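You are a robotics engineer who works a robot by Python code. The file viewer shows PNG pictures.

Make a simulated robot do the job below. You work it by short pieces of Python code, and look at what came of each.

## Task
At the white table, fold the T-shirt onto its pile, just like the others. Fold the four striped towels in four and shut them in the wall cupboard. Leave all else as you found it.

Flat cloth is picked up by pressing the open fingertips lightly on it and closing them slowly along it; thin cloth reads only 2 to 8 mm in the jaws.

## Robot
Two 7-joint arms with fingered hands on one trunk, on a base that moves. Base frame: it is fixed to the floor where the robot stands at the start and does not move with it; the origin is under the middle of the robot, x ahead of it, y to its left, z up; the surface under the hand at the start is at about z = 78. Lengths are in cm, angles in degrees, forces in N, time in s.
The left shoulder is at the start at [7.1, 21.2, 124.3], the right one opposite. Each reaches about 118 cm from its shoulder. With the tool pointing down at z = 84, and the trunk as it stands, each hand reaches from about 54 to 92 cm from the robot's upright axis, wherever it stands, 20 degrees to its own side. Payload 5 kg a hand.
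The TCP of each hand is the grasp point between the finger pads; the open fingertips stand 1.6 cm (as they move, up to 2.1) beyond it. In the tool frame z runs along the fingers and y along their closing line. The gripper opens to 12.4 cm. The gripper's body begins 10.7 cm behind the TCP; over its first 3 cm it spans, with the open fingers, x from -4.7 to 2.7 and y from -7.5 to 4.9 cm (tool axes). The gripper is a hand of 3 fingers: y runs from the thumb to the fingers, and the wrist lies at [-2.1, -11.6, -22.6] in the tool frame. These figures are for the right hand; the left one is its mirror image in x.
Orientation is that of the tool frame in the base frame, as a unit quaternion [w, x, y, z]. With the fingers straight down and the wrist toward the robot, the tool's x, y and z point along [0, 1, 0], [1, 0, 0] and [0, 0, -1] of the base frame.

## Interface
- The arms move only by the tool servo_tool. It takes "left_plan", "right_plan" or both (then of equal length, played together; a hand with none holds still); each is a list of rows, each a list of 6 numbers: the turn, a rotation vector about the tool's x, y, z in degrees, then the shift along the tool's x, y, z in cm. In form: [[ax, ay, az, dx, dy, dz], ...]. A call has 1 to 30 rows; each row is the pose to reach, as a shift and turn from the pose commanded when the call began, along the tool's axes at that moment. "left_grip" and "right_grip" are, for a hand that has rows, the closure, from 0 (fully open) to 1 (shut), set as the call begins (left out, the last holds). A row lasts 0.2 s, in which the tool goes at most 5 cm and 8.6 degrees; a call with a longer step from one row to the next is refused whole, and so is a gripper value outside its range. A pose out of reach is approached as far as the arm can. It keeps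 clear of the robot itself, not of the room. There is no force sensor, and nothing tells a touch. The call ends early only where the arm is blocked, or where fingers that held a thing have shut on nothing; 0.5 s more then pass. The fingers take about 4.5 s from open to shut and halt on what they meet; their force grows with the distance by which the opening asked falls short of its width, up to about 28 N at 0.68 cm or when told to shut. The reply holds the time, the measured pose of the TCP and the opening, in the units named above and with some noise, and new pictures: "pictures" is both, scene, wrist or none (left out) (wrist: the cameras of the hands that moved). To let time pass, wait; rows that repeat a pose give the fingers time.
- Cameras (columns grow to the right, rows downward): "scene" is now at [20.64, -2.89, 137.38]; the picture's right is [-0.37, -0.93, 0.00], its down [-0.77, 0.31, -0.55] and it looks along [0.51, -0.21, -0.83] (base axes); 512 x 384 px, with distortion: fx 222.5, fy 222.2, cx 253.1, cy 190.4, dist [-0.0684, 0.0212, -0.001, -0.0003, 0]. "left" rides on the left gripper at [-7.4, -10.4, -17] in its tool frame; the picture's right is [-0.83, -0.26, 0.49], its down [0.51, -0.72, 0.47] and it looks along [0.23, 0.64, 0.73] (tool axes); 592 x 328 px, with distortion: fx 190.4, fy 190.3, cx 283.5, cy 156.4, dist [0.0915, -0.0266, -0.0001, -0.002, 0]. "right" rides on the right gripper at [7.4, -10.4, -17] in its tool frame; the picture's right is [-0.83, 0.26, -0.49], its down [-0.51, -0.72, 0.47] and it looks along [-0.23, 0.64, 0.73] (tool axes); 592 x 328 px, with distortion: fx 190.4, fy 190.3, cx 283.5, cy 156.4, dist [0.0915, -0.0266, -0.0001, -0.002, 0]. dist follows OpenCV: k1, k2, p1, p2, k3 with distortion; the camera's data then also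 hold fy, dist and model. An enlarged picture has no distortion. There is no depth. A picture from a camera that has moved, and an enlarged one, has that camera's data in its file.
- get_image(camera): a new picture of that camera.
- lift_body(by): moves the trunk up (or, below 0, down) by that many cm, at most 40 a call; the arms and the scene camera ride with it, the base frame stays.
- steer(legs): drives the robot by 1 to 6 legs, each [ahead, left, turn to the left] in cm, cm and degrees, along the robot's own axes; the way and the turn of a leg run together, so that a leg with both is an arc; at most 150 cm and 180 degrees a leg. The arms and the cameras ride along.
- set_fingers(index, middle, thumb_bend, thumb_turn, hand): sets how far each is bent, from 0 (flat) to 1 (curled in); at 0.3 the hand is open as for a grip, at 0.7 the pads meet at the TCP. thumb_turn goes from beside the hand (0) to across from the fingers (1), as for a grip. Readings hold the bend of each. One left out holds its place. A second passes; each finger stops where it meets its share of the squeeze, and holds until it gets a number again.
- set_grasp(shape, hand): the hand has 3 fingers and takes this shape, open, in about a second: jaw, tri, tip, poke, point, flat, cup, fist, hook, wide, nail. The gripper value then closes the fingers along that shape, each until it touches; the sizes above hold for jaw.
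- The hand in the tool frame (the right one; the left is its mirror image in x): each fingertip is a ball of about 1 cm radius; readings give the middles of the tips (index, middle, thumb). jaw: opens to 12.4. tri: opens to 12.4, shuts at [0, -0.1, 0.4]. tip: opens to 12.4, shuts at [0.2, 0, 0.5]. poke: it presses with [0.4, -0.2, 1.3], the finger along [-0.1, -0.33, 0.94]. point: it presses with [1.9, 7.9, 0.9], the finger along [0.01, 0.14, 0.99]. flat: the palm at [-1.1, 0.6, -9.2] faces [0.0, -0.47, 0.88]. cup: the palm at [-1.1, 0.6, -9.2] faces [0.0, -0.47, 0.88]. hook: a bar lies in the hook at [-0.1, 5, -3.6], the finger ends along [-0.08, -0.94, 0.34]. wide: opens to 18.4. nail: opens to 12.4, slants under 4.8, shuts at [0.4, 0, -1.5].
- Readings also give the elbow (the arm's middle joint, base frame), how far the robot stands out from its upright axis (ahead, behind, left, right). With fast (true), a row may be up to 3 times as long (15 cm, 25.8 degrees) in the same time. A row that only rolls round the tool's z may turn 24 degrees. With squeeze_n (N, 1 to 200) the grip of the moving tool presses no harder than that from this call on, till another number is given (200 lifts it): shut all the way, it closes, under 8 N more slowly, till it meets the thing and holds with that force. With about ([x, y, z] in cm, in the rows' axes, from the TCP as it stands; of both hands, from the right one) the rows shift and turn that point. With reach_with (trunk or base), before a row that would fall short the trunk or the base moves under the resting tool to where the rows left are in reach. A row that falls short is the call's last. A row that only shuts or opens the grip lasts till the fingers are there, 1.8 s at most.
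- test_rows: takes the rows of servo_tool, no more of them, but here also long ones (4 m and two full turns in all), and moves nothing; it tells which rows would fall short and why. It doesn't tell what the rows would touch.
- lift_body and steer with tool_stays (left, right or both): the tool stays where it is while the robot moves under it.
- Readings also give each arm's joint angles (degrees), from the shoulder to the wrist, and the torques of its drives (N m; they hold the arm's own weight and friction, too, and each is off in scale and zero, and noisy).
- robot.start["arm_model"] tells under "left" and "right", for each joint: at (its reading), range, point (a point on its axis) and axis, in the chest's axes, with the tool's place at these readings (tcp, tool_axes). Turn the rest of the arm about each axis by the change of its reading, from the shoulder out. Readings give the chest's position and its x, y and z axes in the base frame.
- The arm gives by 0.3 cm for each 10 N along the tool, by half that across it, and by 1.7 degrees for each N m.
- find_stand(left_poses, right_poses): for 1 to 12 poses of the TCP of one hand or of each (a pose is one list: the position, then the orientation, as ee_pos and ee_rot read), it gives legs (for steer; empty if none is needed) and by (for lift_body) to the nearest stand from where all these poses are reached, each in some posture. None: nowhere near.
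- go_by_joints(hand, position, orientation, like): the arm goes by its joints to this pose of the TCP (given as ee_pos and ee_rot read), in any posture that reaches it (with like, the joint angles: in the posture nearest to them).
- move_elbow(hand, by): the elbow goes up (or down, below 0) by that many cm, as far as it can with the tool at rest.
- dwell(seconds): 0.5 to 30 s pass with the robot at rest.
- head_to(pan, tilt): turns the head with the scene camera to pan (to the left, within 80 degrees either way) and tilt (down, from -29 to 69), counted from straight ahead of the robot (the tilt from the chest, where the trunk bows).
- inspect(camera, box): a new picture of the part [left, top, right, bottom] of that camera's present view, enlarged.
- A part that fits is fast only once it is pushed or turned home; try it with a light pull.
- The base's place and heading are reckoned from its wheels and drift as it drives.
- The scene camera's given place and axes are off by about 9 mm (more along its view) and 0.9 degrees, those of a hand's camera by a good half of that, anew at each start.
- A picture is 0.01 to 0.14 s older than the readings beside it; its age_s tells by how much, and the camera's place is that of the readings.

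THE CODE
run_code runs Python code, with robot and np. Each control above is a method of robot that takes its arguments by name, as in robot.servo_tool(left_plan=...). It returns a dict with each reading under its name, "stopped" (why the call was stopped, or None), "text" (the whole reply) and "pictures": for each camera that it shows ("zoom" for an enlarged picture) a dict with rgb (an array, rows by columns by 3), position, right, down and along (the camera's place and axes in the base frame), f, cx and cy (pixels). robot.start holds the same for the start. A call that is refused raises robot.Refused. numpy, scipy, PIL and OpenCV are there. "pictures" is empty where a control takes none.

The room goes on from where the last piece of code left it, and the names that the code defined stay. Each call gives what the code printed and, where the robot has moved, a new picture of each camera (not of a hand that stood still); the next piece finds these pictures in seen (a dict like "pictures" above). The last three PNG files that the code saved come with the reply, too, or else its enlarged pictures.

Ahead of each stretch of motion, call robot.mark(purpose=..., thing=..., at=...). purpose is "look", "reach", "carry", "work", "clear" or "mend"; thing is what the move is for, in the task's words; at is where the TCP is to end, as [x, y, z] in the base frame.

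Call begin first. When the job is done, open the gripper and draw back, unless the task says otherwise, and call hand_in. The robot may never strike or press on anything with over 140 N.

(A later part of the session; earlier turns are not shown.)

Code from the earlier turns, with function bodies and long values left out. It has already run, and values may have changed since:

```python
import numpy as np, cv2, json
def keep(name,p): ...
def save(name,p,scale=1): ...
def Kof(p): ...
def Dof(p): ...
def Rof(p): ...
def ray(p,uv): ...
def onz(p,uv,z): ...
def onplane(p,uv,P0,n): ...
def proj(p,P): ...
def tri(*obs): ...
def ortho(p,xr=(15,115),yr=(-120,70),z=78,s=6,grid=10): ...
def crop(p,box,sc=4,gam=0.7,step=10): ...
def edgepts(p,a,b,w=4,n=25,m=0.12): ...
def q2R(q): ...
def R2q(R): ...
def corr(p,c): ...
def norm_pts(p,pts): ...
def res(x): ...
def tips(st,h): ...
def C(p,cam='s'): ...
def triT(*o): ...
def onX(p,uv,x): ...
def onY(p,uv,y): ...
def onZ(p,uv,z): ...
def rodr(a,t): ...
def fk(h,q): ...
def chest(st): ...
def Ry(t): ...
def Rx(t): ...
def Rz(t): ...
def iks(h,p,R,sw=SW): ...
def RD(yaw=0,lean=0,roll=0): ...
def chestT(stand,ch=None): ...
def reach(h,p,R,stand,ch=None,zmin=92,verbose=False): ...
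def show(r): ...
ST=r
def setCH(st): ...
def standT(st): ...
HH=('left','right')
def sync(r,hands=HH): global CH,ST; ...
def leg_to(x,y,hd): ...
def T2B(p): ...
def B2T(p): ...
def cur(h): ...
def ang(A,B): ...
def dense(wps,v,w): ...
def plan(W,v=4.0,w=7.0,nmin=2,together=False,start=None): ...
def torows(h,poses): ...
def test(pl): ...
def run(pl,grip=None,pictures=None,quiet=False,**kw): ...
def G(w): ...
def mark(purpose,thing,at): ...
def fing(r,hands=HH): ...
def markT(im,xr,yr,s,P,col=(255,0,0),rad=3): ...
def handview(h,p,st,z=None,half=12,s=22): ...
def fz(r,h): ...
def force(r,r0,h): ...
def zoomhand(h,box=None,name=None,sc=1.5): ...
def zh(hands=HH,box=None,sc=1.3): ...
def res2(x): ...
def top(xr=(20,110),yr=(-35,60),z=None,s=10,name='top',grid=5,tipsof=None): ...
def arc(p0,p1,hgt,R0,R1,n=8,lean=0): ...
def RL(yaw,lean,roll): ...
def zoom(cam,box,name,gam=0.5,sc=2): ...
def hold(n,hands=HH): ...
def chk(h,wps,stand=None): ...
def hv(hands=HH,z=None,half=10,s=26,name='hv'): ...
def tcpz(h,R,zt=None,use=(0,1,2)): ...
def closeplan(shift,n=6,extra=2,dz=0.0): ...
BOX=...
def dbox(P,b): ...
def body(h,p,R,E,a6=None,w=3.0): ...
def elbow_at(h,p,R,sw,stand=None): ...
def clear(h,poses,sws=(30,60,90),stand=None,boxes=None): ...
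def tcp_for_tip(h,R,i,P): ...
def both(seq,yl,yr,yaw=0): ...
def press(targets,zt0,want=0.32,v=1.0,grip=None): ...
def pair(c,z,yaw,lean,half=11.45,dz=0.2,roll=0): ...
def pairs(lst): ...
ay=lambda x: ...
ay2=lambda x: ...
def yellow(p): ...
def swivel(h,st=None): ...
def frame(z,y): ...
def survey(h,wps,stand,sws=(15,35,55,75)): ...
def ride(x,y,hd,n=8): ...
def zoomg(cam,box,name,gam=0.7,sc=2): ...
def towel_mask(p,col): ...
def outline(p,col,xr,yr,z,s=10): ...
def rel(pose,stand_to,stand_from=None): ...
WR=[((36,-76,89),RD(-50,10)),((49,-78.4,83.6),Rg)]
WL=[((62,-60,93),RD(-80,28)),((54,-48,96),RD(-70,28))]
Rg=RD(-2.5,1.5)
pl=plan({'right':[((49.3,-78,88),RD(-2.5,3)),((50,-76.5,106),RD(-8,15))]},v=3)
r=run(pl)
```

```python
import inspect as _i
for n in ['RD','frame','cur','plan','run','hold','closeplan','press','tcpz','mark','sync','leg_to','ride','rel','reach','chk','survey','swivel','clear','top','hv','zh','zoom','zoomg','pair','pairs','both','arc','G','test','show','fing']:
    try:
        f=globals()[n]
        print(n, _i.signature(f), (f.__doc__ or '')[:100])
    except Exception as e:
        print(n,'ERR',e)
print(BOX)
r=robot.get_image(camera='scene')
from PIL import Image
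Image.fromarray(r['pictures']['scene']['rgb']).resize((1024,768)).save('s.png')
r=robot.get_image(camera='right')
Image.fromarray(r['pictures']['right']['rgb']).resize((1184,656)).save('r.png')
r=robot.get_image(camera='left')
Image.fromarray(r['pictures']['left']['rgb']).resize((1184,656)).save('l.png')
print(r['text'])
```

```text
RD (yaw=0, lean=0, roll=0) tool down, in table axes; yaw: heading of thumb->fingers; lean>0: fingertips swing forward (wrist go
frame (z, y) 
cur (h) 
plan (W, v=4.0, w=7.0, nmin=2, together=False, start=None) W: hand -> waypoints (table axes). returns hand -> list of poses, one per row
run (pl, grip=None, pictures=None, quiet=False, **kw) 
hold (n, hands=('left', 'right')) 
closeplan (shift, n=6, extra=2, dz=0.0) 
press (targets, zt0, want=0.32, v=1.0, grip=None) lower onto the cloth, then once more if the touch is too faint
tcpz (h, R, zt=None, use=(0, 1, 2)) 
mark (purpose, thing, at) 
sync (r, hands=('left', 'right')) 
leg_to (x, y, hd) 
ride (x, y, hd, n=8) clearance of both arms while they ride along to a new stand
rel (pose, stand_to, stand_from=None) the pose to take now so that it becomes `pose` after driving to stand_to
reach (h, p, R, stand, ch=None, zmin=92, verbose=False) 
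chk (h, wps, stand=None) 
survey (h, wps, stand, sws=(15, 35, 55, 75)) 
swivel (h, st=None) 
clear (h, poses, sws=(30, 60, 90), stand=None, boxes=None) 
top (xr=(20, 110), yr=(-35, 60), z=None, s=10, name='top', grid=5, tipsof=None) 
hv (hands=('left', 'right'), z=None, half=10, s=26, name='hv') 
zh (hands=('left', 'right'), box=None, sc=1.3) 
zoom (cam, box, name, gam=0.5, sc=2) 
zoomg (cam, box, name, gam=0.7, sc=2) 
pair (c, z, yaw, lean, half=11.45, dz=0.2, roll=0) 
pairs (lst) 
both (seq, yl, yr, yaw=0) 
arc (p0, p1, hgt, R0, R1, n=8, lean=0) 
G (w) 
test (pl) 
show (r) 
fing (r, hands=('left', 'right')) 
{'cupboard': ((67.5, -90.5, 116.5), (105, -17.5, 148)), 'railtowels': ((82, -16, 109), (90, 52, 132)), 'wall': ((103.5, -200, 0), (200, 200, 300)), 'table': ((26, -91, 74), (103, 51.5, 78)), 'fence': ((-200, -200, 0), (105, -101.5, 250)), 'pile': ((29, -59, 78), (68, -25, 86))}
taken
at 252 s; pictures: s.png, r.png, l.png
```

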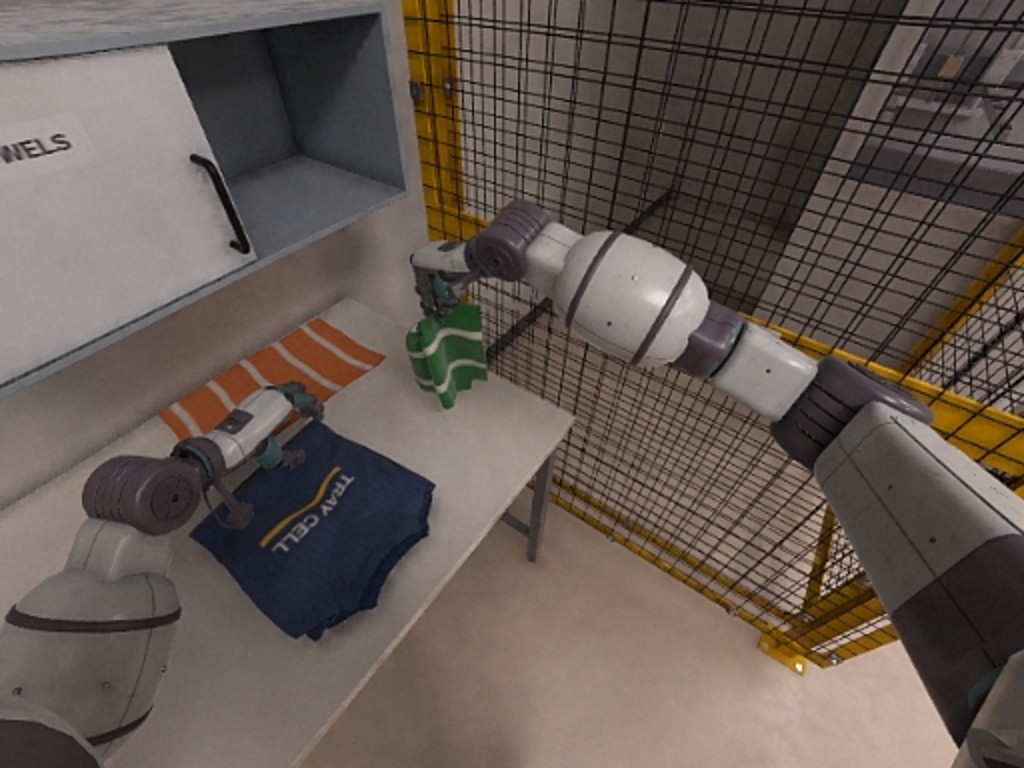

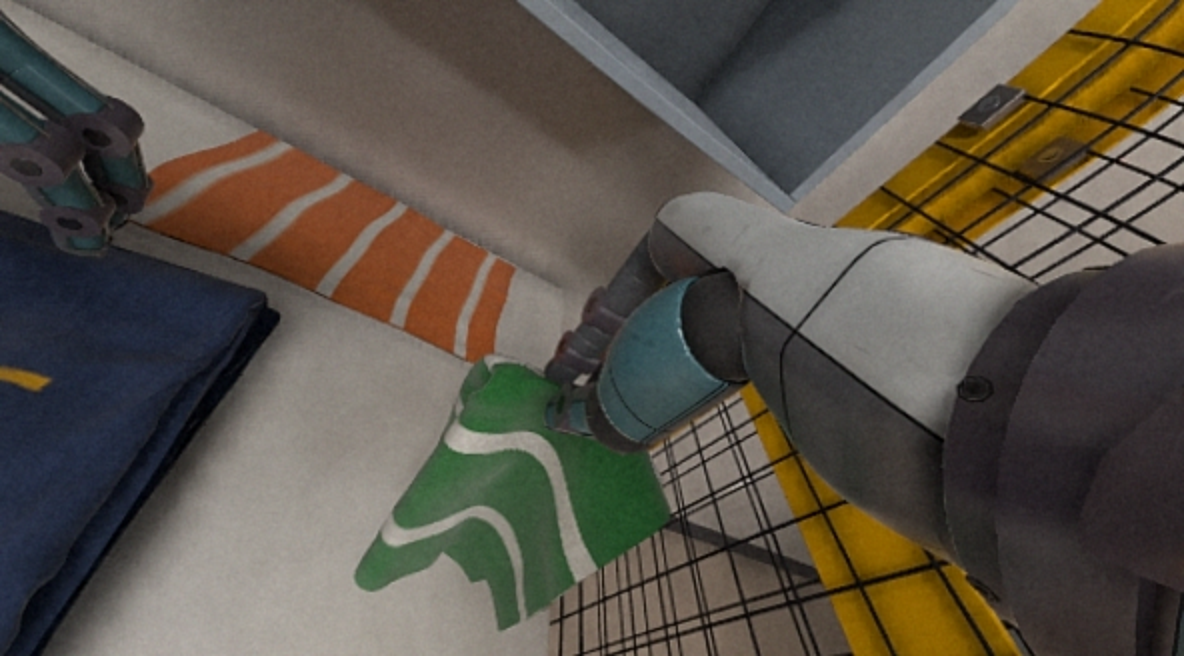

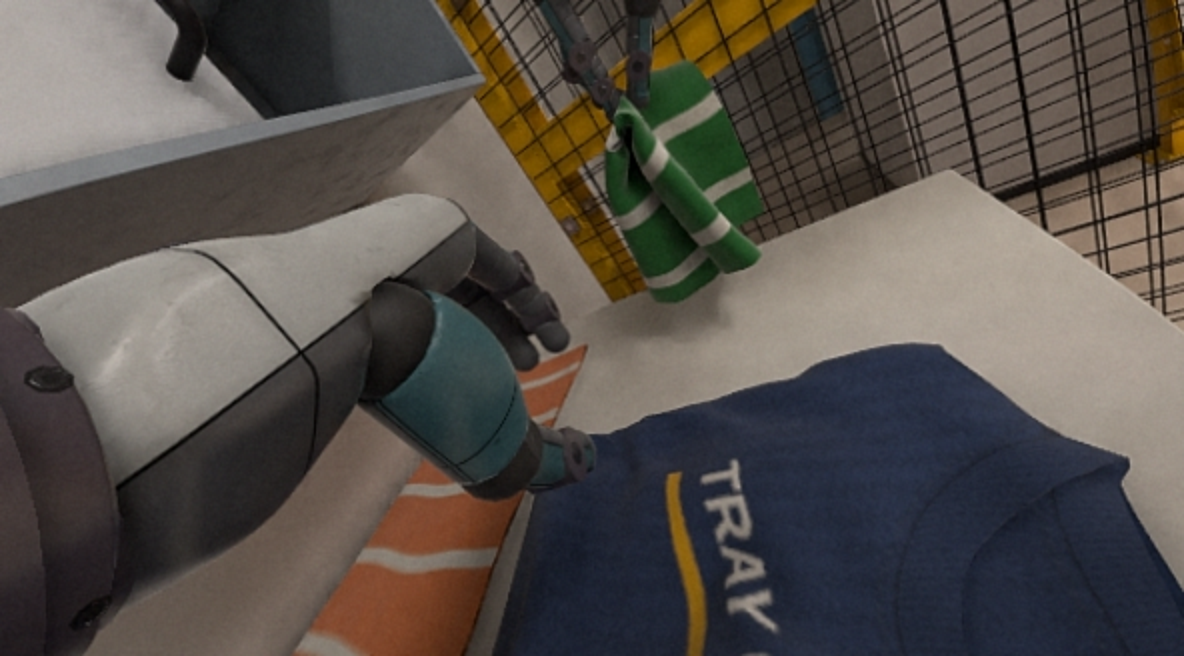

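```python
zoomg('scene',[185,125,275,215],'z1')
zoomg('left',[270,15,410,165],'z2')
zoomg('right',[160,160,360,325],'z3')
import dis
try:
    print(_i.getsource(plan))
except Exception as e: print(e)
print(ST, HH.keys() if hasattr(HH,'keys') else HH)
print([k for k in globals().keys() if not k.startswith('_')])
```

```text
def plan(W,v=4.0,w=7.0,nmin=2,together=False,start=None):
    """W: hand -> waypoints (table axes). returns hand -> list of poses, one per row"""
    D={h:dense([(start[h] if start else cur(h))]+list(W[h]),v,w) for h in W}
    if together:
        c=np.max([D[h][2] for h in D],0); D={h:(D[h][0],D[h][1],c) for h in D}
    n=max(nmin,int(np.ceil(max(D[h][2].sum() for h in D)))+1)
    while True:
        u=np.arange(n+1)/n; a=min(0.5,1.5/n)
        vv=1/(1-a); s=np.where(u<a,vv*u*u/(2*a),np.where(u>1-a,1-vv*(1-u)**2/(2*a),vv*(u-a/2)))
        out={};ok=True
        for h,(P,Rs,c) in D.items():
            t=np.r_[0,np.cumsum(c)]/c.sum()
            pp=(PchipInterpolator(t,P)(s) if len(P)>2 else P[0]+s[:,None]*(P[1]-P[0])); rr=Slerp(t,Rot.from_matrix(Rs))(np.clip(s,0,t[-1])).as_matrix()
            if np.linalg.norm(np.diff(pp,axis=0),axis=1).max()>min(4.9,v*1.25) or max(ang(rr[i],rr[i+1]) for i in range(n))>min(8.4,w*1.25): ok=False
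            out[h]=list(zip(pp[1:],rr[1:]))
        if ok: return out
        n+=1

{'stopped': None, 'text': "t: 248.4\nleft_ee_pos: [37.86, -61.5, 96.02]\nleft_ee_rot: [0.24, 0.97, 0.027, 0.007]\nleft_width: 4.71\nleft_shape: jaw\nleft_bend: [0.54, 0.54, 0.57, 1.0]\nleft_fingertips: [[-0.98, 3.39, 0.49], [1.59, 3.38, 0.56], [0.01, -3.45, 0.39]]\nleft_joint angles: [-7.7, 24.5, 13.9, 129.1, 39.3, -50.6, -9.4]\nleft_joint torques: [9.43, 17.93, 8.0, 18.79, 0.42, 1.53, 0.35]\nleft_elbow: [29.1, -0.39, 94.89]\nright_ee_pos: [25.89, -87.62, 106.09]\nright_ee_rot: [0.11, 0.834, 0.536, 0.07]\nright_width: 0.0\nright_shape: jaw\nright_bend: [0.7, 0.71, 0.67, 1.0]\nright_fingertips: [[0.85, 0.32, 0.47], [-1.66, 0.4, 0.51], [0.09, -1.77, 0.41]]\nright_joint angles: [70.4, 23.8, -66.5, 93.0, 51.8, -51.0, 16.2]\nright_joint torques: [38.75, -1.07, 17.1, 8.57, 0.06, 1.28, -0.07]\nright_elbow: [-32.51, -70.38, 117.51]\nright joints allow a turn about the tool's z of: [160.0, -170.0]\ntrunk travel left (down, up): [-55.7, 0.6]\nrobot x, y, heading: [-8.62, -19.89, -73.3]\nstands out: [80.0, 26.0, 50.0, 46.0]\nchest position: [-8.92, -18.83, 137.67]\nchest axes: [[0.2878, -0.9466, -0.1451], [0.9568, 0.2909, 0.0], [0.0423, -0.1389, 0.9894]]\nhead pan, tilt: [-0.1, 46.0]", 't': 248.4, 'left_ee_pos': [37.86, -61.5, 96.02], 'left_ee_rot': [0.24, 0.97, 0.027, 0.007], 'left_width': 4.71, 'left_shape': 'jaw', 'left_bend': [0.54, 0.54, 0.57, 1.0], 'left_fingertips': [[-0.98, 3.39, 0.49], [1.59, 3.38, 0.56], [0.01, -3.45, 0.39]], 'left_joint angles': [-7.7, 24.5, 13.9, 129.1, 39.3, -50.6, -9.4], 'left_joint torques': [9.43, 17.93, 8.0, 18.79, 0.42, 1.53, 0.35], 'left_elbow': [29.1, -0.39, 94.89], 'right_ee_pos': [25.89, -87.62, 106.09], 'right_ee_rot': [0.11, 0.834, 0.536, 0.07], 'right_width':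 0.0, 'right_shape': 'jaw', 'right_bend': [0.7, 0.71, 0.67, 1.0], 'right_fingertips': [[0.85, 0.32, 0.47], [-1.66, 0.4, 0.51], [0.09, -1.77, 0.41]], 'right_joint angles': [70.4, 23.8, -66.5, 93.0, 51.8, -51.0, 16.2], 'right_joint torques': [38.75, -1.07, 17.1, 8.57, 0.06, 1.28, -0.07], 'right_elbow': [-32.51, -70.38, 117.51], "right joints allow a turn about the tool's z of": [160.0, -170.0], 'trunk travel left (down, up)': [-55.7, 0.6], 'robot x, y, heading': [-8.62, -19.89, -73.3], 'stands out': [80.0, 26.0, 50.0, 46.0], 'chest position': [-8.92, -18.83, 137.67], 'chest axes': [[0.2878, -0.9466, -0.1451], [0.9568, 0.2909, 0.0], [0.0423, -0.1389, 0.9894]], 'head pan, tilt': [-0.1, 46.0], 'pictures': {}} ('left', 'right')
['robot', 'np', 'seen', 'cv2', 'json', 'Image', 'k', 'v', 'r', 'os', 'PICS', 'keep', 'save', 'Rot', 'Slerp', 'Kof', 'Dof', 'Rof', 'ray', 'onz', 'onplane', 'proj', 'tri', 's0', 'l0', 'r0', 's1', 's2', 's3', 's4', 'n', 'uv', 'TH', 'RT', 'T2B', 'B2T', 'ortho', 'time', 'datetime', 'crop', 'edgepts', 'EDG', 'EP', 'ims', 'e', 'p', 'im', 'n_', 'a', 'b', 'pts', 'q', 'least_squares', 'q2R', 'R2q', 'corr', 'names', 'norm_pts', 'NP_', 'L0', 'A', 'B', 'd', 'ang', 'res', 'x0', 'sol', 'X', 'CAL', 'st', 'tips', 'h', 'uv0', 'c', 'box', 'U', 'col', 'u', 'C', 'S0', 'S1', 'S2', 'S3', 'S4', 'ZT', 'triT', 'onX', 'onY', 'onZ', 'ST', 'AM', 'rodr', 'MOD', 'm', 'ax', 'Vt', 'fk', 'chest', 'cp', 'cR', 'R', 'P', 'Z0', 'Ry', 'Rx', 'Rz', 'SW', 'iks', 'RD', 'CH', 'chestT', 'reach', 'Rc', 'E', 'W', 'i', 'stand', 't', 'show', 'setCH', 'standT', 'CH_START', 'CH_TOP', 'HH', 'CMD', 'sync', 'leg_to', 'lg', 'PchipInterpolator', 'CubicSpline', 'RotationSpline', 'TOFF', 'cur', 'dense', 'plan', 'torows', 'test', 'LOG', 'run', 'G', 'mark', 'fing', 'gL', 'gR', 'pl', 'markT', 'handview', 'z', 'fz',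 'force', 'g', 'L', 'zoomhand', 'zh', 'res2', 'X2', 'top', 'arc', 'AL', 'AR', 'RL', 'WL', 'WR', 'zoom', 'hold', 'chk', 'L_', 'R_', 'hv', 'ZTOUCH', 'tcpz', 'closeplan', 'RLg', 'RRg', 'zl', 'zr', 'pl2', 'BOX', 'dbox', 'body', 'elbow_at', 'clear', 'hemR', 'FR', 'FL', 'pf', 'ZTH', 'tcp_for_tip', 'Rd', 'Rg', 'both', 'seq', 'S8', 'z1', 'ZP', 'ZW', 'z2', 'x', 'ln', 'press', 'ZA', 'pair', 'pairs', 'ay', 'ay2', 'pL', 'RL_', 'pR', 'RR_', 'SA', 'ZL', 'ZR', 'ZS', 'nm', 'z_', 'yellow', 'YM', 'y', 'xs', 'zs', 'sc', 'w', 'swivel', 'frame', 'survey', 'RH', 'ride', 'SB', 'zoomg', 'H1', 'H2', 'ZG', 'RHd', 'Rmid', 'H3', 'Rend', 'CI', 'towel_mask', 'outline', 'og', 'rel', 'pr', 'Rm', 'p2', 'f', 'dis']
at 252 s; pictures: z1.png, z2.png, z3.png
```

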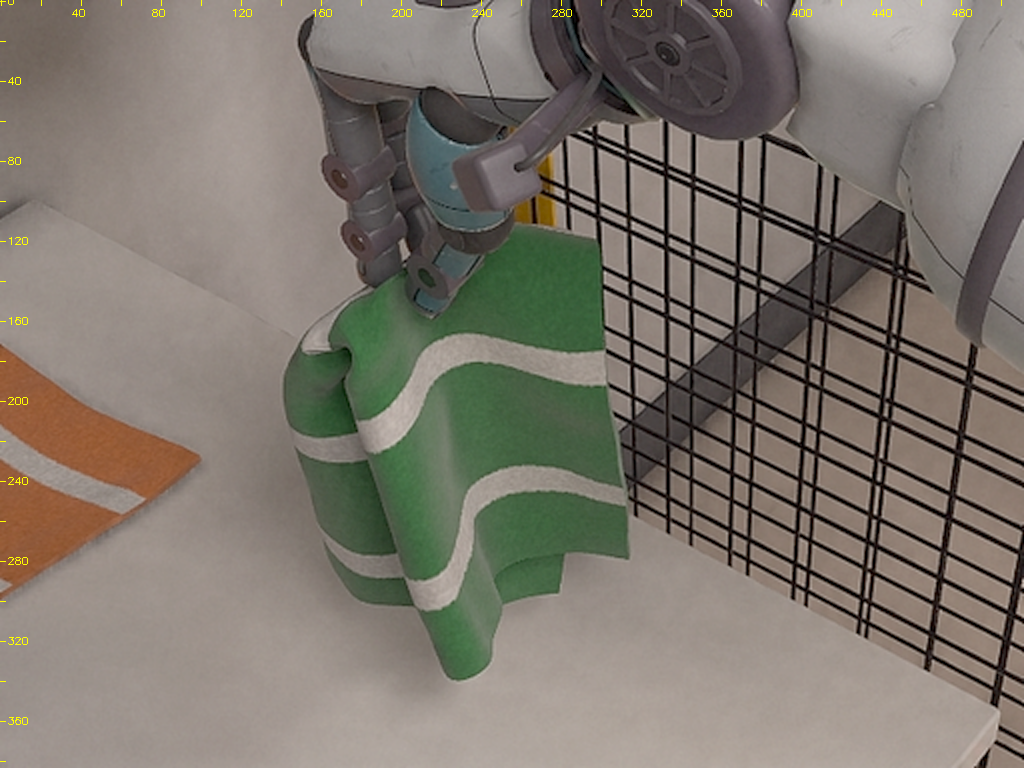

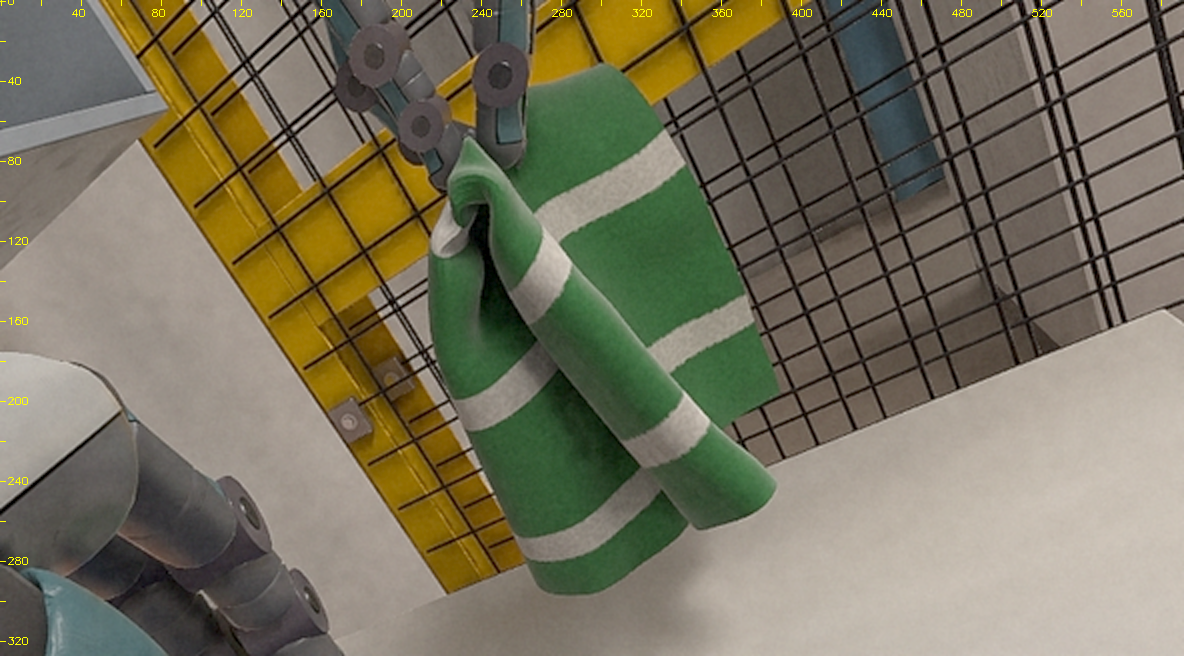

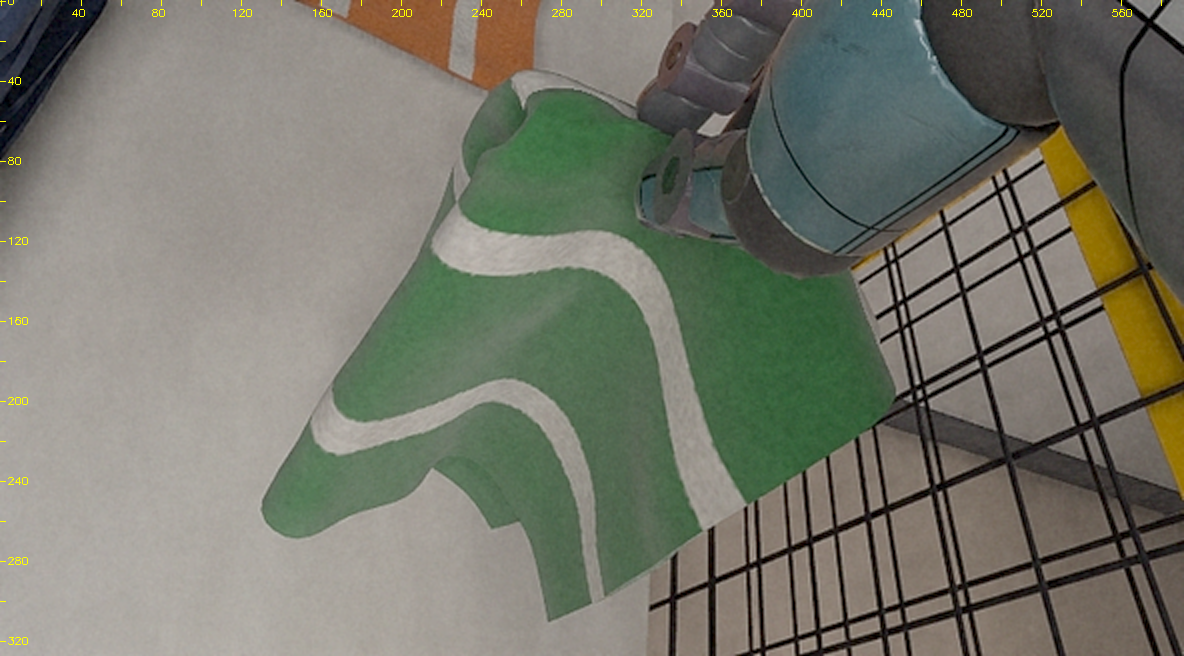

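```python
print([ (j['range']) for j in robot.start['arm_model']['right']['joints']] if 'joints' in robot.start['arm_model']['right'] else robot.start['arm_model']['right'])
CUP={'floor':((67.5,-90.5,116.8),(105,-17.5,118.4)),'ceil':((67.5,-90.5,145.7),(105,-17.5,147.5)),'rwall':((67.5,-90.6,117),(105,-89.3,147)),
     'door':((67.5,-57.8,117),(71.5,-17.5,147)),'handle':((63.7,-56.7,121),(68,-54.5,135)),'back':((100.8,-90,117),(105,-17,147)),'fence':BOX['fence']}
def surveyC(h,wps,stand,sws=(20,40,60,80),boxes=None):
    boxes=boxes or CUP
    for p,R in wps:
        e=elbow_at(h,p,R,sws,stand)
        if e is None: print('  ',h,p,'OUT'); continue
        s=''
        for sw,E,m,q in zip(sws,e[0],e[1],e[2]):
            P,rad=body(h,p,R,E); d={n_:(dbox(P,b)-rad).min() for n_,b in boxes.items()}; k=sorted(d,key=d.get)[:2]
            s+=f' | {sw}: m{m:.0f} q6={q[5]:.0f} E{E.round(0)} {k[0][:3]}{d[k[0]]:.1f} {k[1][:3]}{d[k[1]]:.1f}'
        print('  ',h[0],np.round(p,0),s)
for stand in [(-6,-30,-15),(-8,-36,-12),(-2,-26,-30)]:
    print(stand)
    surveyC('right',[((56,-79,127),RD(-8,25)),((70,-80,127),RD(-10,35)),((82,-81,125),RD(-10,35)),((94,-81,121.5),RD(-10,28))],stand,(30,50,70))
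```

```text
{'at': [47.67, 63.95, -21.87, 108.98, 49.78, -65.25, 29.02], 'range': [[-66.0, 170.0], [-23.0, 147.0], [-147.0, 147.0], [2.0, 144.0], [-164.0, 164.0], [-115.0, 115.0], [-172.0, 172.0]], 'point': [[2.0, -12.8, 0.0], [2.0, -21.17, 0.0], [6.66, -34.07, -4.24], [20.66, -63.57, -12.49], [32.95, -60.11, -5.44], [54.55, -46.7, 10.52], [59.51, -46.68, 8.14]], 'axis': [[0.0, -1.0, 0.0], [-0.6734, 0.0, -0.7392], [0.3246, -0.8984, -0.2957], [-0.3655, -0.4075, 0.8369], [0.7194, 0.4468, 0.5318], [0.215, -0.8713, 0.4412], [0.901, 0.0027, -0.4338]], 'slides': [False, False, False, False, False, False, False], 'tcp': [75.17, -44.52, -4.22], 'tool_axes': [[-0.0052, 1.0, -0.0046], [0.8887, 0.0067, 0.4585], [0.4585, -0.0017, -0.8887]]}
(-6, -30, -15)
   r [ 56 -79 127]  | 30: m27 q6=-87 E[ 10. -81. 107.] rwa11.4 fen12.3 | 50: m27 q6=-76 E[  4. -90. 114.] fen3.6 rwa11.4 | 70: m27 q6=-64 E[ -1. -96. 125.] fen-2.2 rwa11.4
   r [ 70 -80 127]  | 30: m43 q6=-66 E[ 15. -79. 109.] cei5.2 rwa6.4 | 50: m43 q6=-59 E[ 11. -87. 115.] cei5.2 fen6.1 | 70: m43 q6=-51 E[  8. -93. 125.] fen0.5 cei5.2
   r [ 82 -81 125]  | 30: m45 q6=-54 E[ 22. -77. 114.] rwa5.1 cei6.5 | 50: m56 q6=-48 E[ 19. -84. 119.] rwa5.1 cei6.3 | 70: m64 q6=-42 E[ 17. -88. 127.] rwa5.1 fen5.2
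   r [ 94. -81. 122.]  | 30: m36 q6=-43 E[ 31. -72. 125.] rwa2.1 bac3.2 | 50: m40 q6=-39 E[ 30. -75. 128.] rwa2.0 bac3.2 | 70: m40 q6=-34 E[ 29. -77. 132.] rwa2.1 bac3.2
(-8, -36, -12)
   r [ 56 -79 127]  | 30: m24 q6=-90 E[ 11. -85. 106.] fen8.1 rwa11.4 | 50: m24 q6=-80 E[  6. -95. 114.] fen-1.2 rwa11.4 | 70: m24 q6=-69 E[   2. -101.  125.] fen-7.5 rwa11.4
   r [ 70 -80 127]  | 30: m41 q6=-69 E[ 16. -83. 108.] cei5.2 rwa6.4 | 50: m41 q6=-63 E[ 13. -92. 115.] fen1.6 cei5.2 | 70: m41 q6=-56 E[ 10. -98. 125.] fen-4.2 cei5.2
   r [ 82 -81 125]  | 30: m45 q6=-56 E[ 22. -81. 113.] rwa5.1 cei6.5 | 50: m56 q6=-52 E[ 20. -88. 119.] rwa5.1 fen5.5 | 70: m63 q6=-46 E[ 19. -93. 127.] fen0.8 rwa5.1
   r [ 94. -81. 122.]  | 30: m36 q6=-45 E[ 31. -75. 124.] rwa2.0 bac3.2 | 50: m42 q6=-42 E[ 30. -79. 127.] rwa2.1 bac3.2 | 70: m44 q6=-37 E[ 29. -82. 131.] rwa2.2 bac3.2
(-2, -26, -30)
   r [ 56 -79 127]  | 30: m34 q6=-81 E[  7. -79. 109.] rwa11.4 cei12.7 | 50: m34 q6=-70 E[  1. -86. 117.] fen7.4 rwa11.4 | 70: m34 q6=-57 E[ -4. -91. 127.] fen2.6 rwa11.4
   r [ 70 -80 127]  | 30: m43 q6=-61 E[ 13. -77. 111.] cei5.2 rwa6.4 | 50: m50 q6=-53 E[  9. -84. 118.] cei5.2 rwa6.4 | 70: m50 q6=-44 E[  6. -88. 128.] cei5.2 fen5.3
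   r [ 82 -81 125]  | 30: m36 q6=-49 E[ 20. -74. 117.] rwa5.1 cei6.5 | 50: m45 q6=-42 E[ 18. -80. 122.] rwa5.1 cei6.5 | 70: m51 q6=-35 E[ 16. -83. 130.] rwa5.1 cei6.0
   r [ 94. -81. 122.]  | 30: m20 q6=-34 E[ 31. -65. 132.] rwa2.2 bac3.2 | 50: m20 q6=-31 E[ 31. -67. 134.] rwa2.2 bac3.2 | 70: m20 q6=-28 E[ 31. -67. 135.] rwa2.2 bac3.2
at 252 s; pictures: none, as the robot has not moved
```

```python
def draw(p,lines,cam=None,sc=2,gam=0.7):
    im=((p['rgb']/255.)**gam*255).astype(np.uint8); im=cv2.resize(im,None,fx=sc,fy=sc,interpolation=cv2.INTER_CUBIC)
    c=C(p,cam) if cam else C(p)
    for a,b in lines:
        P=np.linspace(a,b,25); uv=proj(c,T2B(P))
        for u,v in uv:
            if u>-900: cv2.circle(im,(int((u+.5)*sc),int((v+.5)*sc)),1,(255,0,0),-1)
    return im
CL=[((67.7,-89.3,118.4),(67.7,-57.8,118.4)),((67.7,-89.3,118.4),(67.7,-89.3,145.7)),((67.7,-89.3,145.7),(67.7,-57.8,145.7)),((67.7,-89.3,118.4),(100.8,-89.3,118.4)),((100.8,-89.3,118.4),(100.8,-60,118.4)),((100.8,-89.3,118.4),(100.8,-89.3,140)),((68.5,-57.8,118.4),(68.5,-57.8,145.7))]
p=robot.inspect(camera='scene',box=[60,0,230,145])['pictures']['zoom']; save('a',draw(p,CL))
p=robot.inspect(camera='right',box=[240,0,560,150])['pictures']['zoom']; save('b',draw(p,CL,'right'))
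p=robot.inspect(camera='left',box=[40,0,280,130])['pictures']['zoom']; save('c',draw(p,CL,'left'))
```

```text
at 252 s; pictures: a.png, b.png, c.png
```

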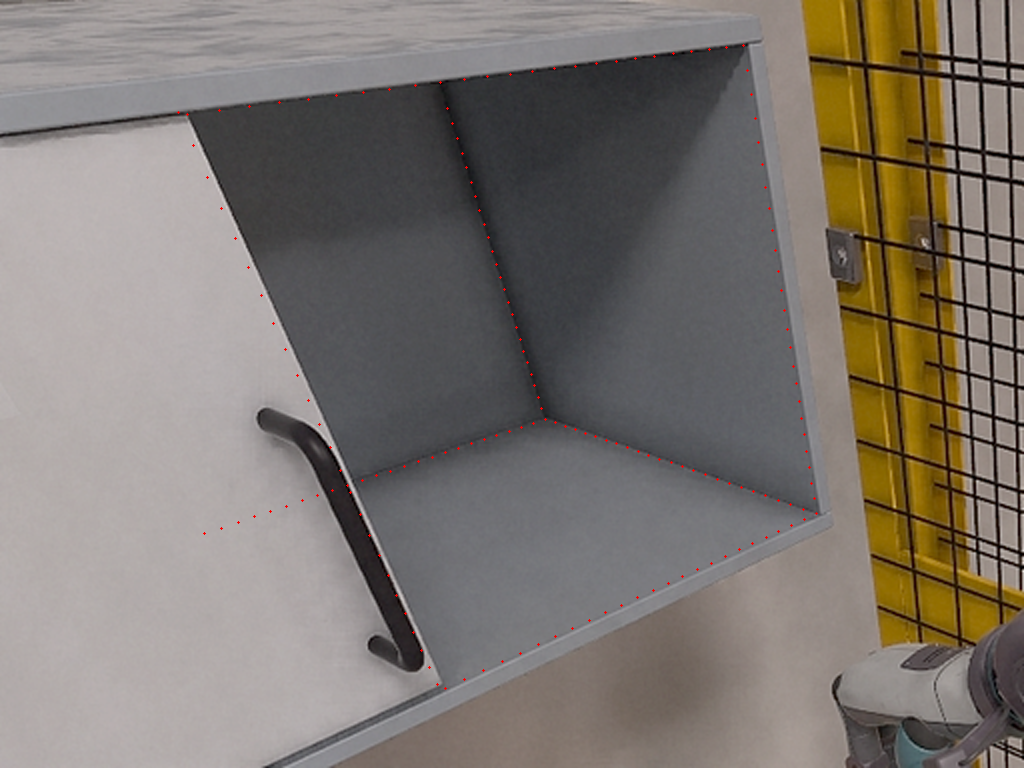

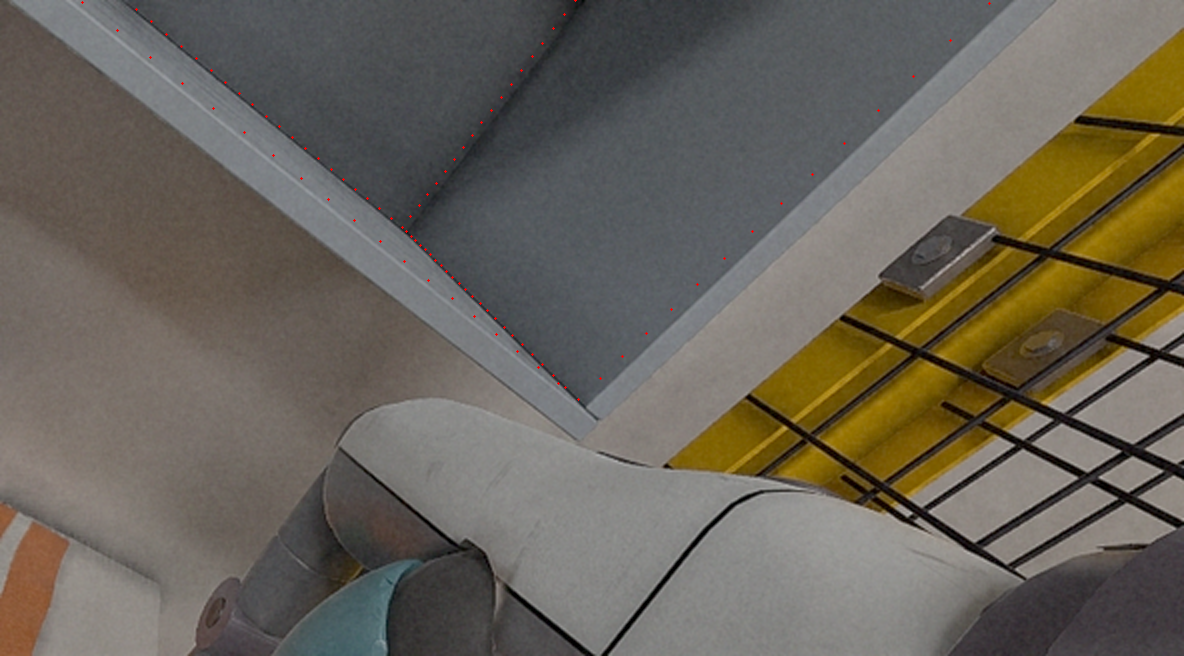

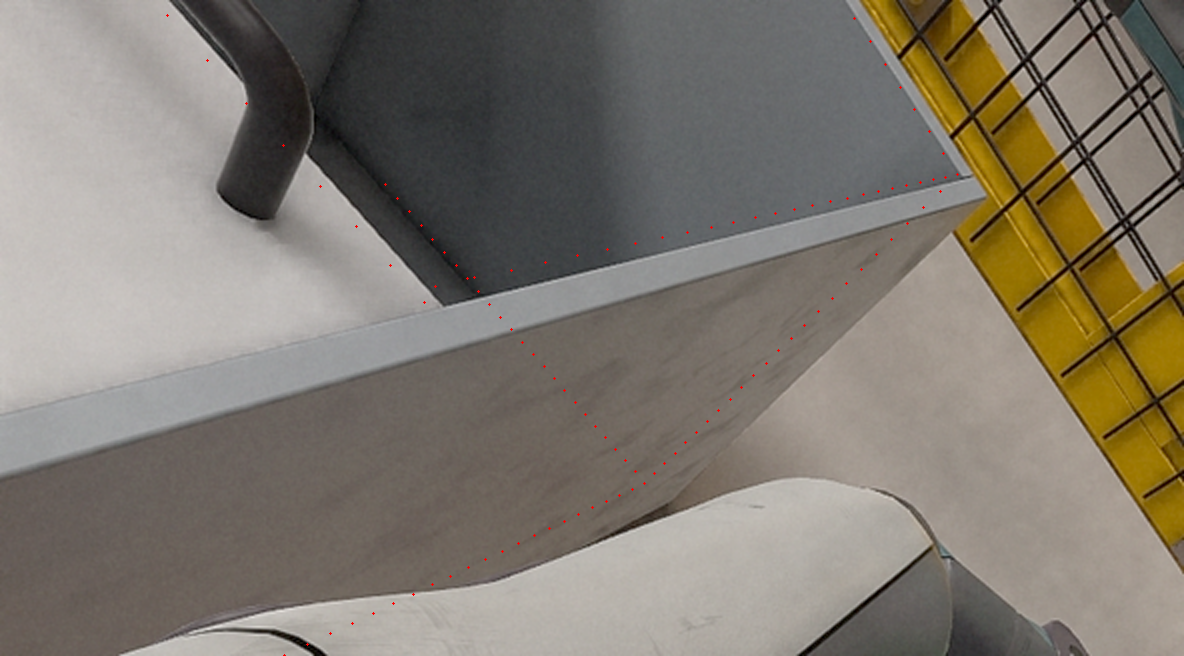

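```python
CUP['door']=((67.5,-58.2,117),(71.5,-17.5,147)); CUP['ceil']=((67.5,-90.5,145.4),(105,-17.5,147.5))
for stand in [(-3,-27,-22),(-4,-25,-20),(-2,-24,-26)]:
    print(stand)
    surveyC('right',[cur('right'),((56,-79,127),RD(-8,25)),((70,-80.5,127),RD(-10,33)),((82,-81,125),RD(-10,32)),((94,-81,121.5),RD(-10,26,-6))],stand,(35,55,80))
    lg=ride(*stand); print(lg)
```

```text
(-3, -27, -22)
   r [ 50. -76. 106.]  | 35: m26 q6=-78 E[ -3. -75.  99.] flo12.8 rwa17.0 | 55: m26 q6=-68 E[ -7. -84. 107.] fen9.5 flo12.8 | 80: m26 q6=-54 E[ -8. -92. 121.] fen1.5 flo12.8
   r [ 56 -79 127]  | 35: m29 q6=-82 E[  7. -82. 109.] rwa11.4 fen12.0 | 55: m29 q6=-70 E[  1. -89. 117.] fen4.5 rwa11.4 | 80: m29 q6=-54 E[ -4. -94. 131.] fen-0.6 rwa11.4
   r [ 70. -80. 127.]  | 35: m47 q6=-64 E[ 14. -80. 112.] cei4.6 rwa5.8 | 55: m47 q6=-56 E[ 10. -87. 119.] cei4.6 rwa5.8 | 80: m47 q6=-44 E[  6. -92. 132.] fen1.9 cei4.6
   r [ 82 -81 125]  | 35: m45 q6=-54 E[ 21. -77. 117.] rwa5.0 cei5.4 | 55: m54 q6=-47 E[ 19. -83. 123.] cei4.9 rwa5.0 | 80: m61 q6=-37 E[ 17. -87. 133.] cei4.2 rwa5.0
   r [ 94. -81. 122.]  | 35: m32 q6=-43 E[ 31. -69. 128.] bac2.9 cei3.3 | 55: m36 q6=-39 E[ 30. -72. 131.] bac2.9 cei3.0 | 80: m36 q6=-33 E[ 30. -73. 135.] cei2.7 bac2.9
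left ends at [ 59. -17.  96.]
right ends at [ 71. -42. 106.]
{('right', 'cupboard'): (-5.0, np.float64(1.0))}
[3.158218742210904, -4.594675280643123, 34.6]
(-4, -25, -20)
   r [ 50. -76. 106.]  | 35: m28 q6=-78 E[ -3. -73.  99.] flo12.8 rwa17.0 | 55: m28 q6=-67 E[ -7. -82. 107.] fen11.5 flo12.8 | 80: m28 q6=-53 E[ -9. -90. 121.] fen3.5 flo12.8
   r [ 56 -79 127]  | 35: m31 q6=-81 E[  7. -80. 109.] rwa11.4 cei12.4 | 55: m31 q6=-70 E[  1. -87. 117.] fen6.4 rwa11.4 | 80: m31 q6=-53 E[ -4. -92. 131.] fen1.2 rwa11.4
   r [ 70. -80. 127.]  | 35: m49 q6=-63 E[ 14. -78. 112.] cei4.6 rwa5.8 | 55: m49 q6=-55 E[  9. -85. 119.] cei4.6 rwa5.8 | 80: m49 q6=-43 E[  6. -90. 131.] fen3.6 cei4.6
   r [ 82 -81 125]  | 35: m46 q6=-53 E[ 21. -75. 117.] rwa5.0 cei5.3 | 55: m56 q6=-46 E[ 19. -81. 123.] rwa5.0 cei5.0 | 80: m63 q6=-36 E[ 17. -85. 133.] cei4.4 rwa5.0
   r [ 94. -81. 122.]  | 35: m31 q6=-41 E[ 32. -67. 129.] bac2.9 cei3.5 | 55: m31 q6=-37 E[ 31. -69. 131.] bac2.9 cei3.2 | 80: m31 q6=-31 E[ 30. -71. 135.] bac2.9 cei3.0
left ends at [ 57. -13.  96.]
right ends at [ 71. -38. 106.]
{('right', 'cupboard'): (-5.0, np.float64(1.0))}
[1.023986490647433, -3.6914428221672124, 36.599999999999994]
(-2, -24, -26)
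   r [ 50. -76. 106.]  | 35: m29 q6=-76 E[ -3. -72. 100.] flo12.8 rwa17.0 | 55: m29 q6=-66 E[ -8. -81. 108.] fen12.4 flo12.8 | 80: m29 q6=-51 E[-10. -89. 122.] fen4.8 flo12.8
   r [ 56 -79 127]  | 35: m33 q6=-80 E[  6. -79. 110.] rwa11.4 cei12.4 | 55: m33 q6=-68 E[ -0. -86. 118.] fen7.4 rwa11.4 | 80: m33 q6=-51 E[ -5. -91. 132.] fen2.8 rwa11.4
   r [ 70. -80. 127.]  | 35: m50 q6=-62 E[ 13. -77. 113.] cei4.6 rwa5.8 | 55: m50 q6=-53 E[  9. -84. 120.] cei4.6 rwa5.8 | 80: m50 q6=-40 E[  5. -88. 132.] cei4.6 fen5.1
   r [ 82 -81 125]  | 35: m42 q6=-51 E[ 21. -74. 118.] rwa5.0 cei5.2 | 55: m51 q6=-44 E[ 18. -80. 124.] rwa5.0 cei5.1 | 80: m57 q6=-34 E[ 16. -83. 133.] cei4.5 rwa5.0
   r [ 94. -81. 122.]  | 35: m26 q6=-38 E[ 32. -65. 131.] bac2.9 cei3.6 | 55: m26 q6=-35 E[ 31. -67. 133.] bac2.9 cei3.5 | 80: m26 q6=-30 E[ 31. -68. 136.] bac2.9 cei3.3
left ends at [ 60. -18.  96.]
right ends at [ 71. -45. 106.]
{('right', 'cupboard'): (-5.0, np.float64(1.0))}
[2.0621600036128656, -1.5180510731750074, 30.59999999999999]
at 252 s; pictures: none, as the robot has not moved
```

```python
mark('carry','green striped towel',(93,-81,121.5))
lg=leg_to(-3,-25,-21)
r=robot.steer(legs=[lg],tool_stays='right'); sync(r); show(r); print(standT(ST),swivel('right')); fing(r,['right'])
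```

```text
t=257.7 stopped=None base=[-10.33, -23.5, -35.9] chest=[-10.74, -22.45, 137.65] bow=8.4 travel=[-55.7, 0.7]
 left: T[ 58.13 -11.8   95.97] w=4.71 elbowT[ 3. 17. 95.] q=[-7.7, 24.5, 13.9, 129.2, 39.3, -50.6, -9.3] tq=[8.29, 17.81, 7.62, 18.53, 0.29, 1.57, 0.25]
 right: T[ 51.62 -74.86 106.02] w=0.0 elbowT[ -7. -91. 124.] q=[54.3, 66.6, -53.7, 117.2, 40.5, -50.3, 43.6] tq=[25.03, 17.17, 17.8, 5.66, -0.36, 0.77, -0.01]
(np.float64(-3.1413341552838725), np.float64(-25.477262798912424), np.float64(-19.2)) 85.0
 right err=[0. 0. 0.] w=0.0 bend=[0.7, 0.71, 0.67, 1.0] tipz=[105.65 105.63 105.17] tool=[[0.85, 0.32, 0.47], [-1.66, 0.4, 0.51], [0.09, -1.77, 0.41]]
at 258 s; pictures: scene, right, left
```

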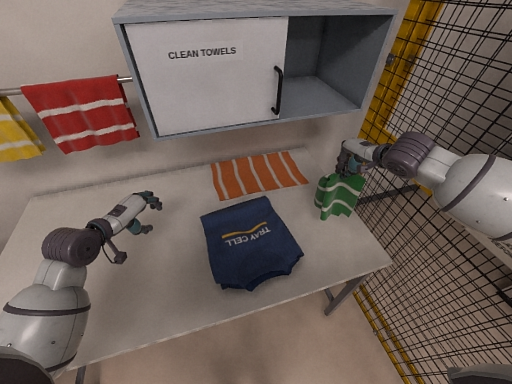

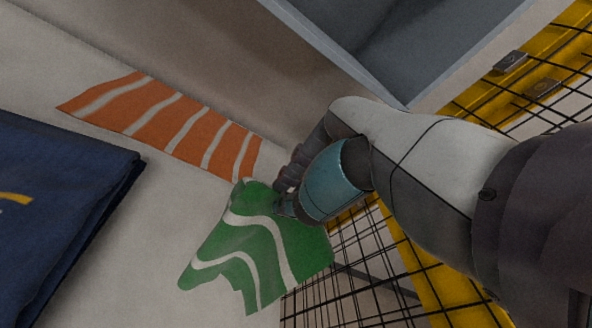

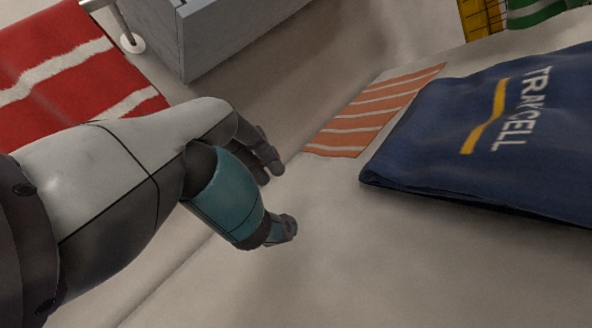

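```python
r=robot.move_elbow(hand='right',by=-13); sync(r,[]); show(r); print(swivel('right'))
p=robot.inspect(camera='scene',box=[265,0,415,130])['pictures']['zoom']; save('a',draw(p,CL))
p=robot.inspect(camera='right',box=[240,0,560,150])['pictures']['zoom']; save('b',draw(p,CL,'right'))
```

```text
t=261.9 stopped=None base=[-10.34, -23.5, -35.9] chest=[-10.91, -22.44, 137.68] bow=8.2 travel=[-55.7, 0.7]
 left: T[ 58.05 -11.84  96.  ] w=4.71 elbowT[ 3. 17. 95.] q=[-7.7, 24.4, 13.9, 129.1, 39.3, -50.5, -9.4] tq=[8.62, 18.33, 8.01, 18.89, 0.3, 1.59, 0.29]
 right: T[ 51.56 -74.91 106.03] w=0.0 elbowT[ -7. -85. 111.] q=[32.7, 52.5, -22.8, 117.1, 39.9, -62.5, 26.3] tq=[24.47, 19.79, 16.27, 9.86, -0.35, 1.02, 0.05]
64.0
at 263 s; pictures: scene, a.png, b.png
```

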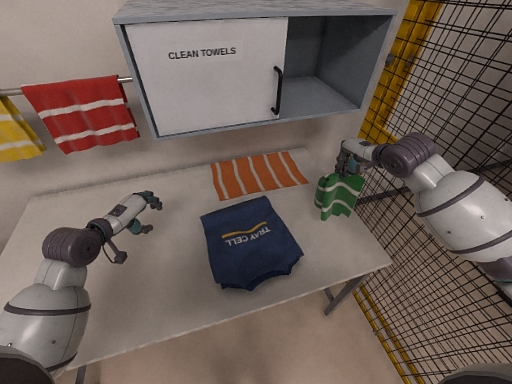

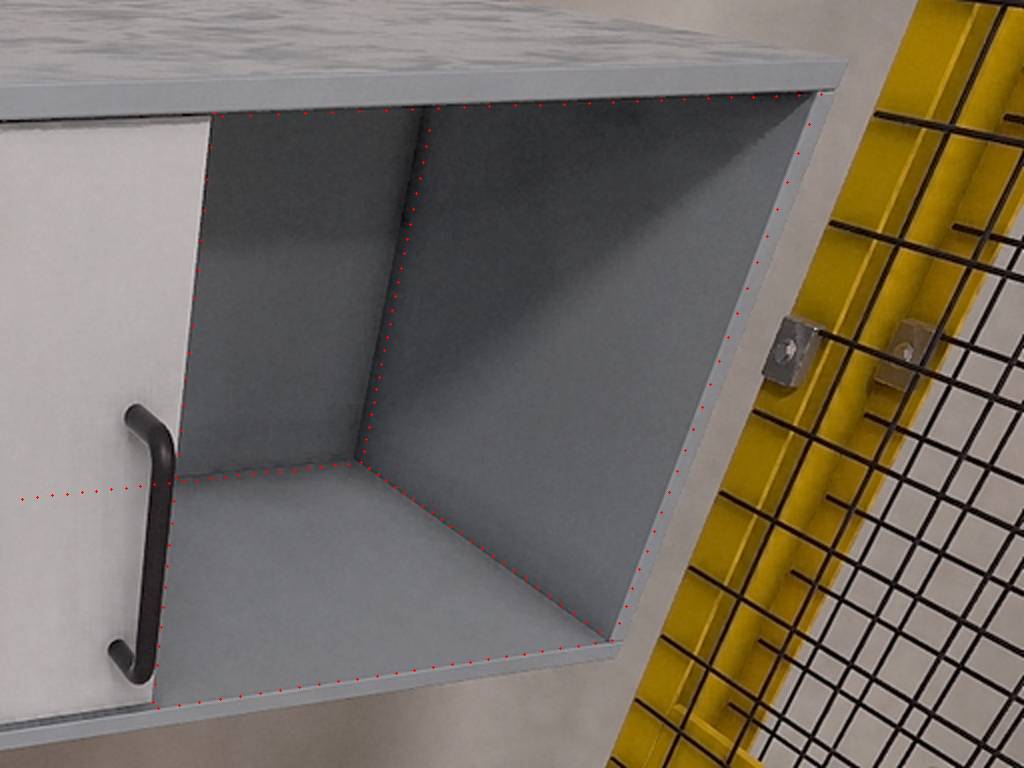

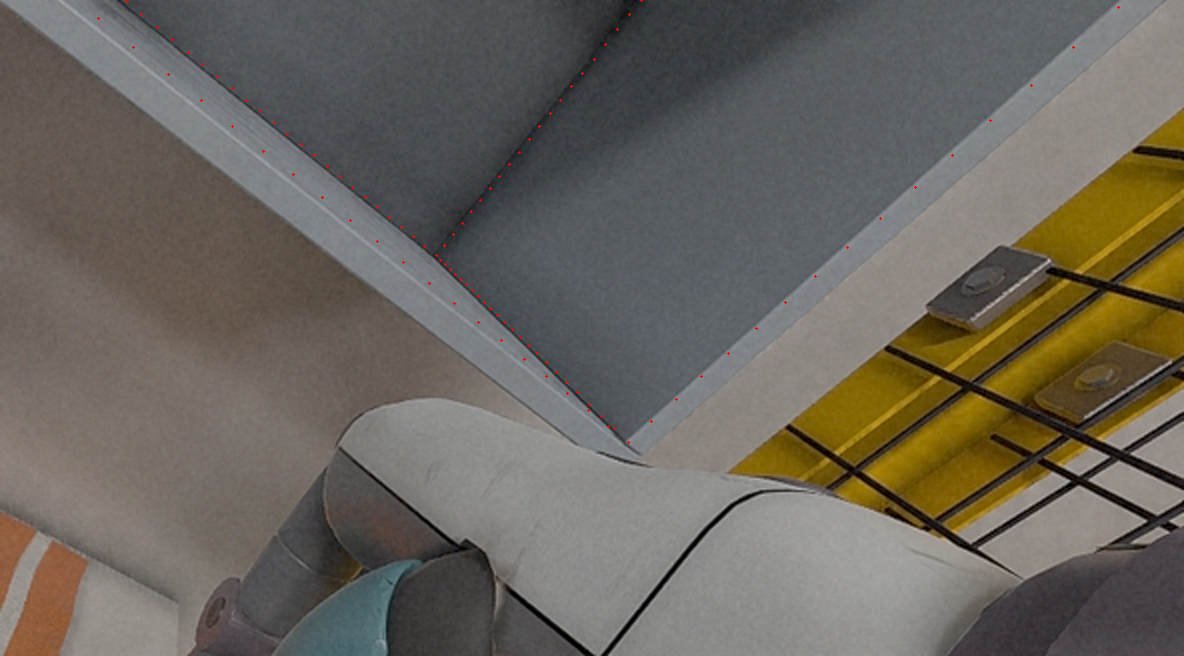

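```python
CUP['rwall']=((67.5,-90.6,117),(105,-88.8,147))
wp=[((53,-76,116),RD(-8,24)),((57,-78,125),RD(-8,35)),((63,-79,128),RD(-8,40))]
pl=plan({'right':wp},v=4,w=6); print(len(pl['right']), 'every row' in test(pl)['text'])
clear('right',pl['right'],(45,65,85),boxes=CUP)
r=run(pl); print(swivel('right'))
```

```text
8 rows; every row is in reach
right fingertips at the last pose, as now bent (base frame): [[38.5, -93.2, 127.9], [37.4, -95.6, 127.9], [36.6, -93.2, 126.6]]
8 True
right {('fence', 65): (4.6, 6, 16), ('fence', 85): (1.0, 5, 16)}
t=265.2 stopped=None base=[-10.34, -23.5, -35.9] chest=[-10.92, -22.42, 137.68] bow=8.2 travel=[-55.7, 0.7]
 left: T[ 58.07 -11.83  96.06] w=4.71 elbowT[ 3. 17. 95.] q=[-7.7, 24.4, 13.9, 129.1, 39.2, -50.6, -9.4] tq=[7.55, 18.11, 7.84, 18.44, 0.42, 1.58, 0.25]
 right: T[ 62.91 -79.05 128.05] w=0.0 elbowT[  3. -85. 113.] q=[48.1, 45.5, -19.0, 110.3, 35.1, -54.0, 23.6] tq=[30.86, 15.59, 15.18, 8.4, -0.39, 1.42, 0.05]
52.0
at 265 s; pictures: scene, right
```

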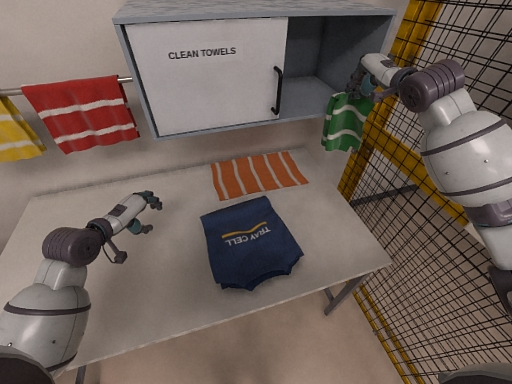

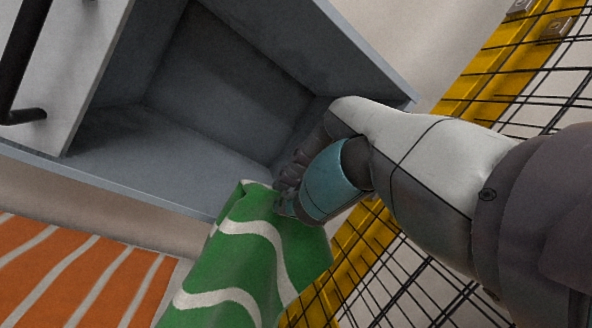

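```python
pa=robot.inspect(camera='scene',box=[300,40,440,160])['pictures']['zoom']; save('a',draw(pa,CL))
pb=robot.inspect(camera='right',box=[130,130,400,328])['pictures']['zoom']; save('b',draw(pb,CL,'right'))
print(pa['rgb'].shape,pb['rgb'].shape)
```

```text
(384, 512, 3) (328, 592, 3)
at 268 s; pictures: a.png, b.png
```

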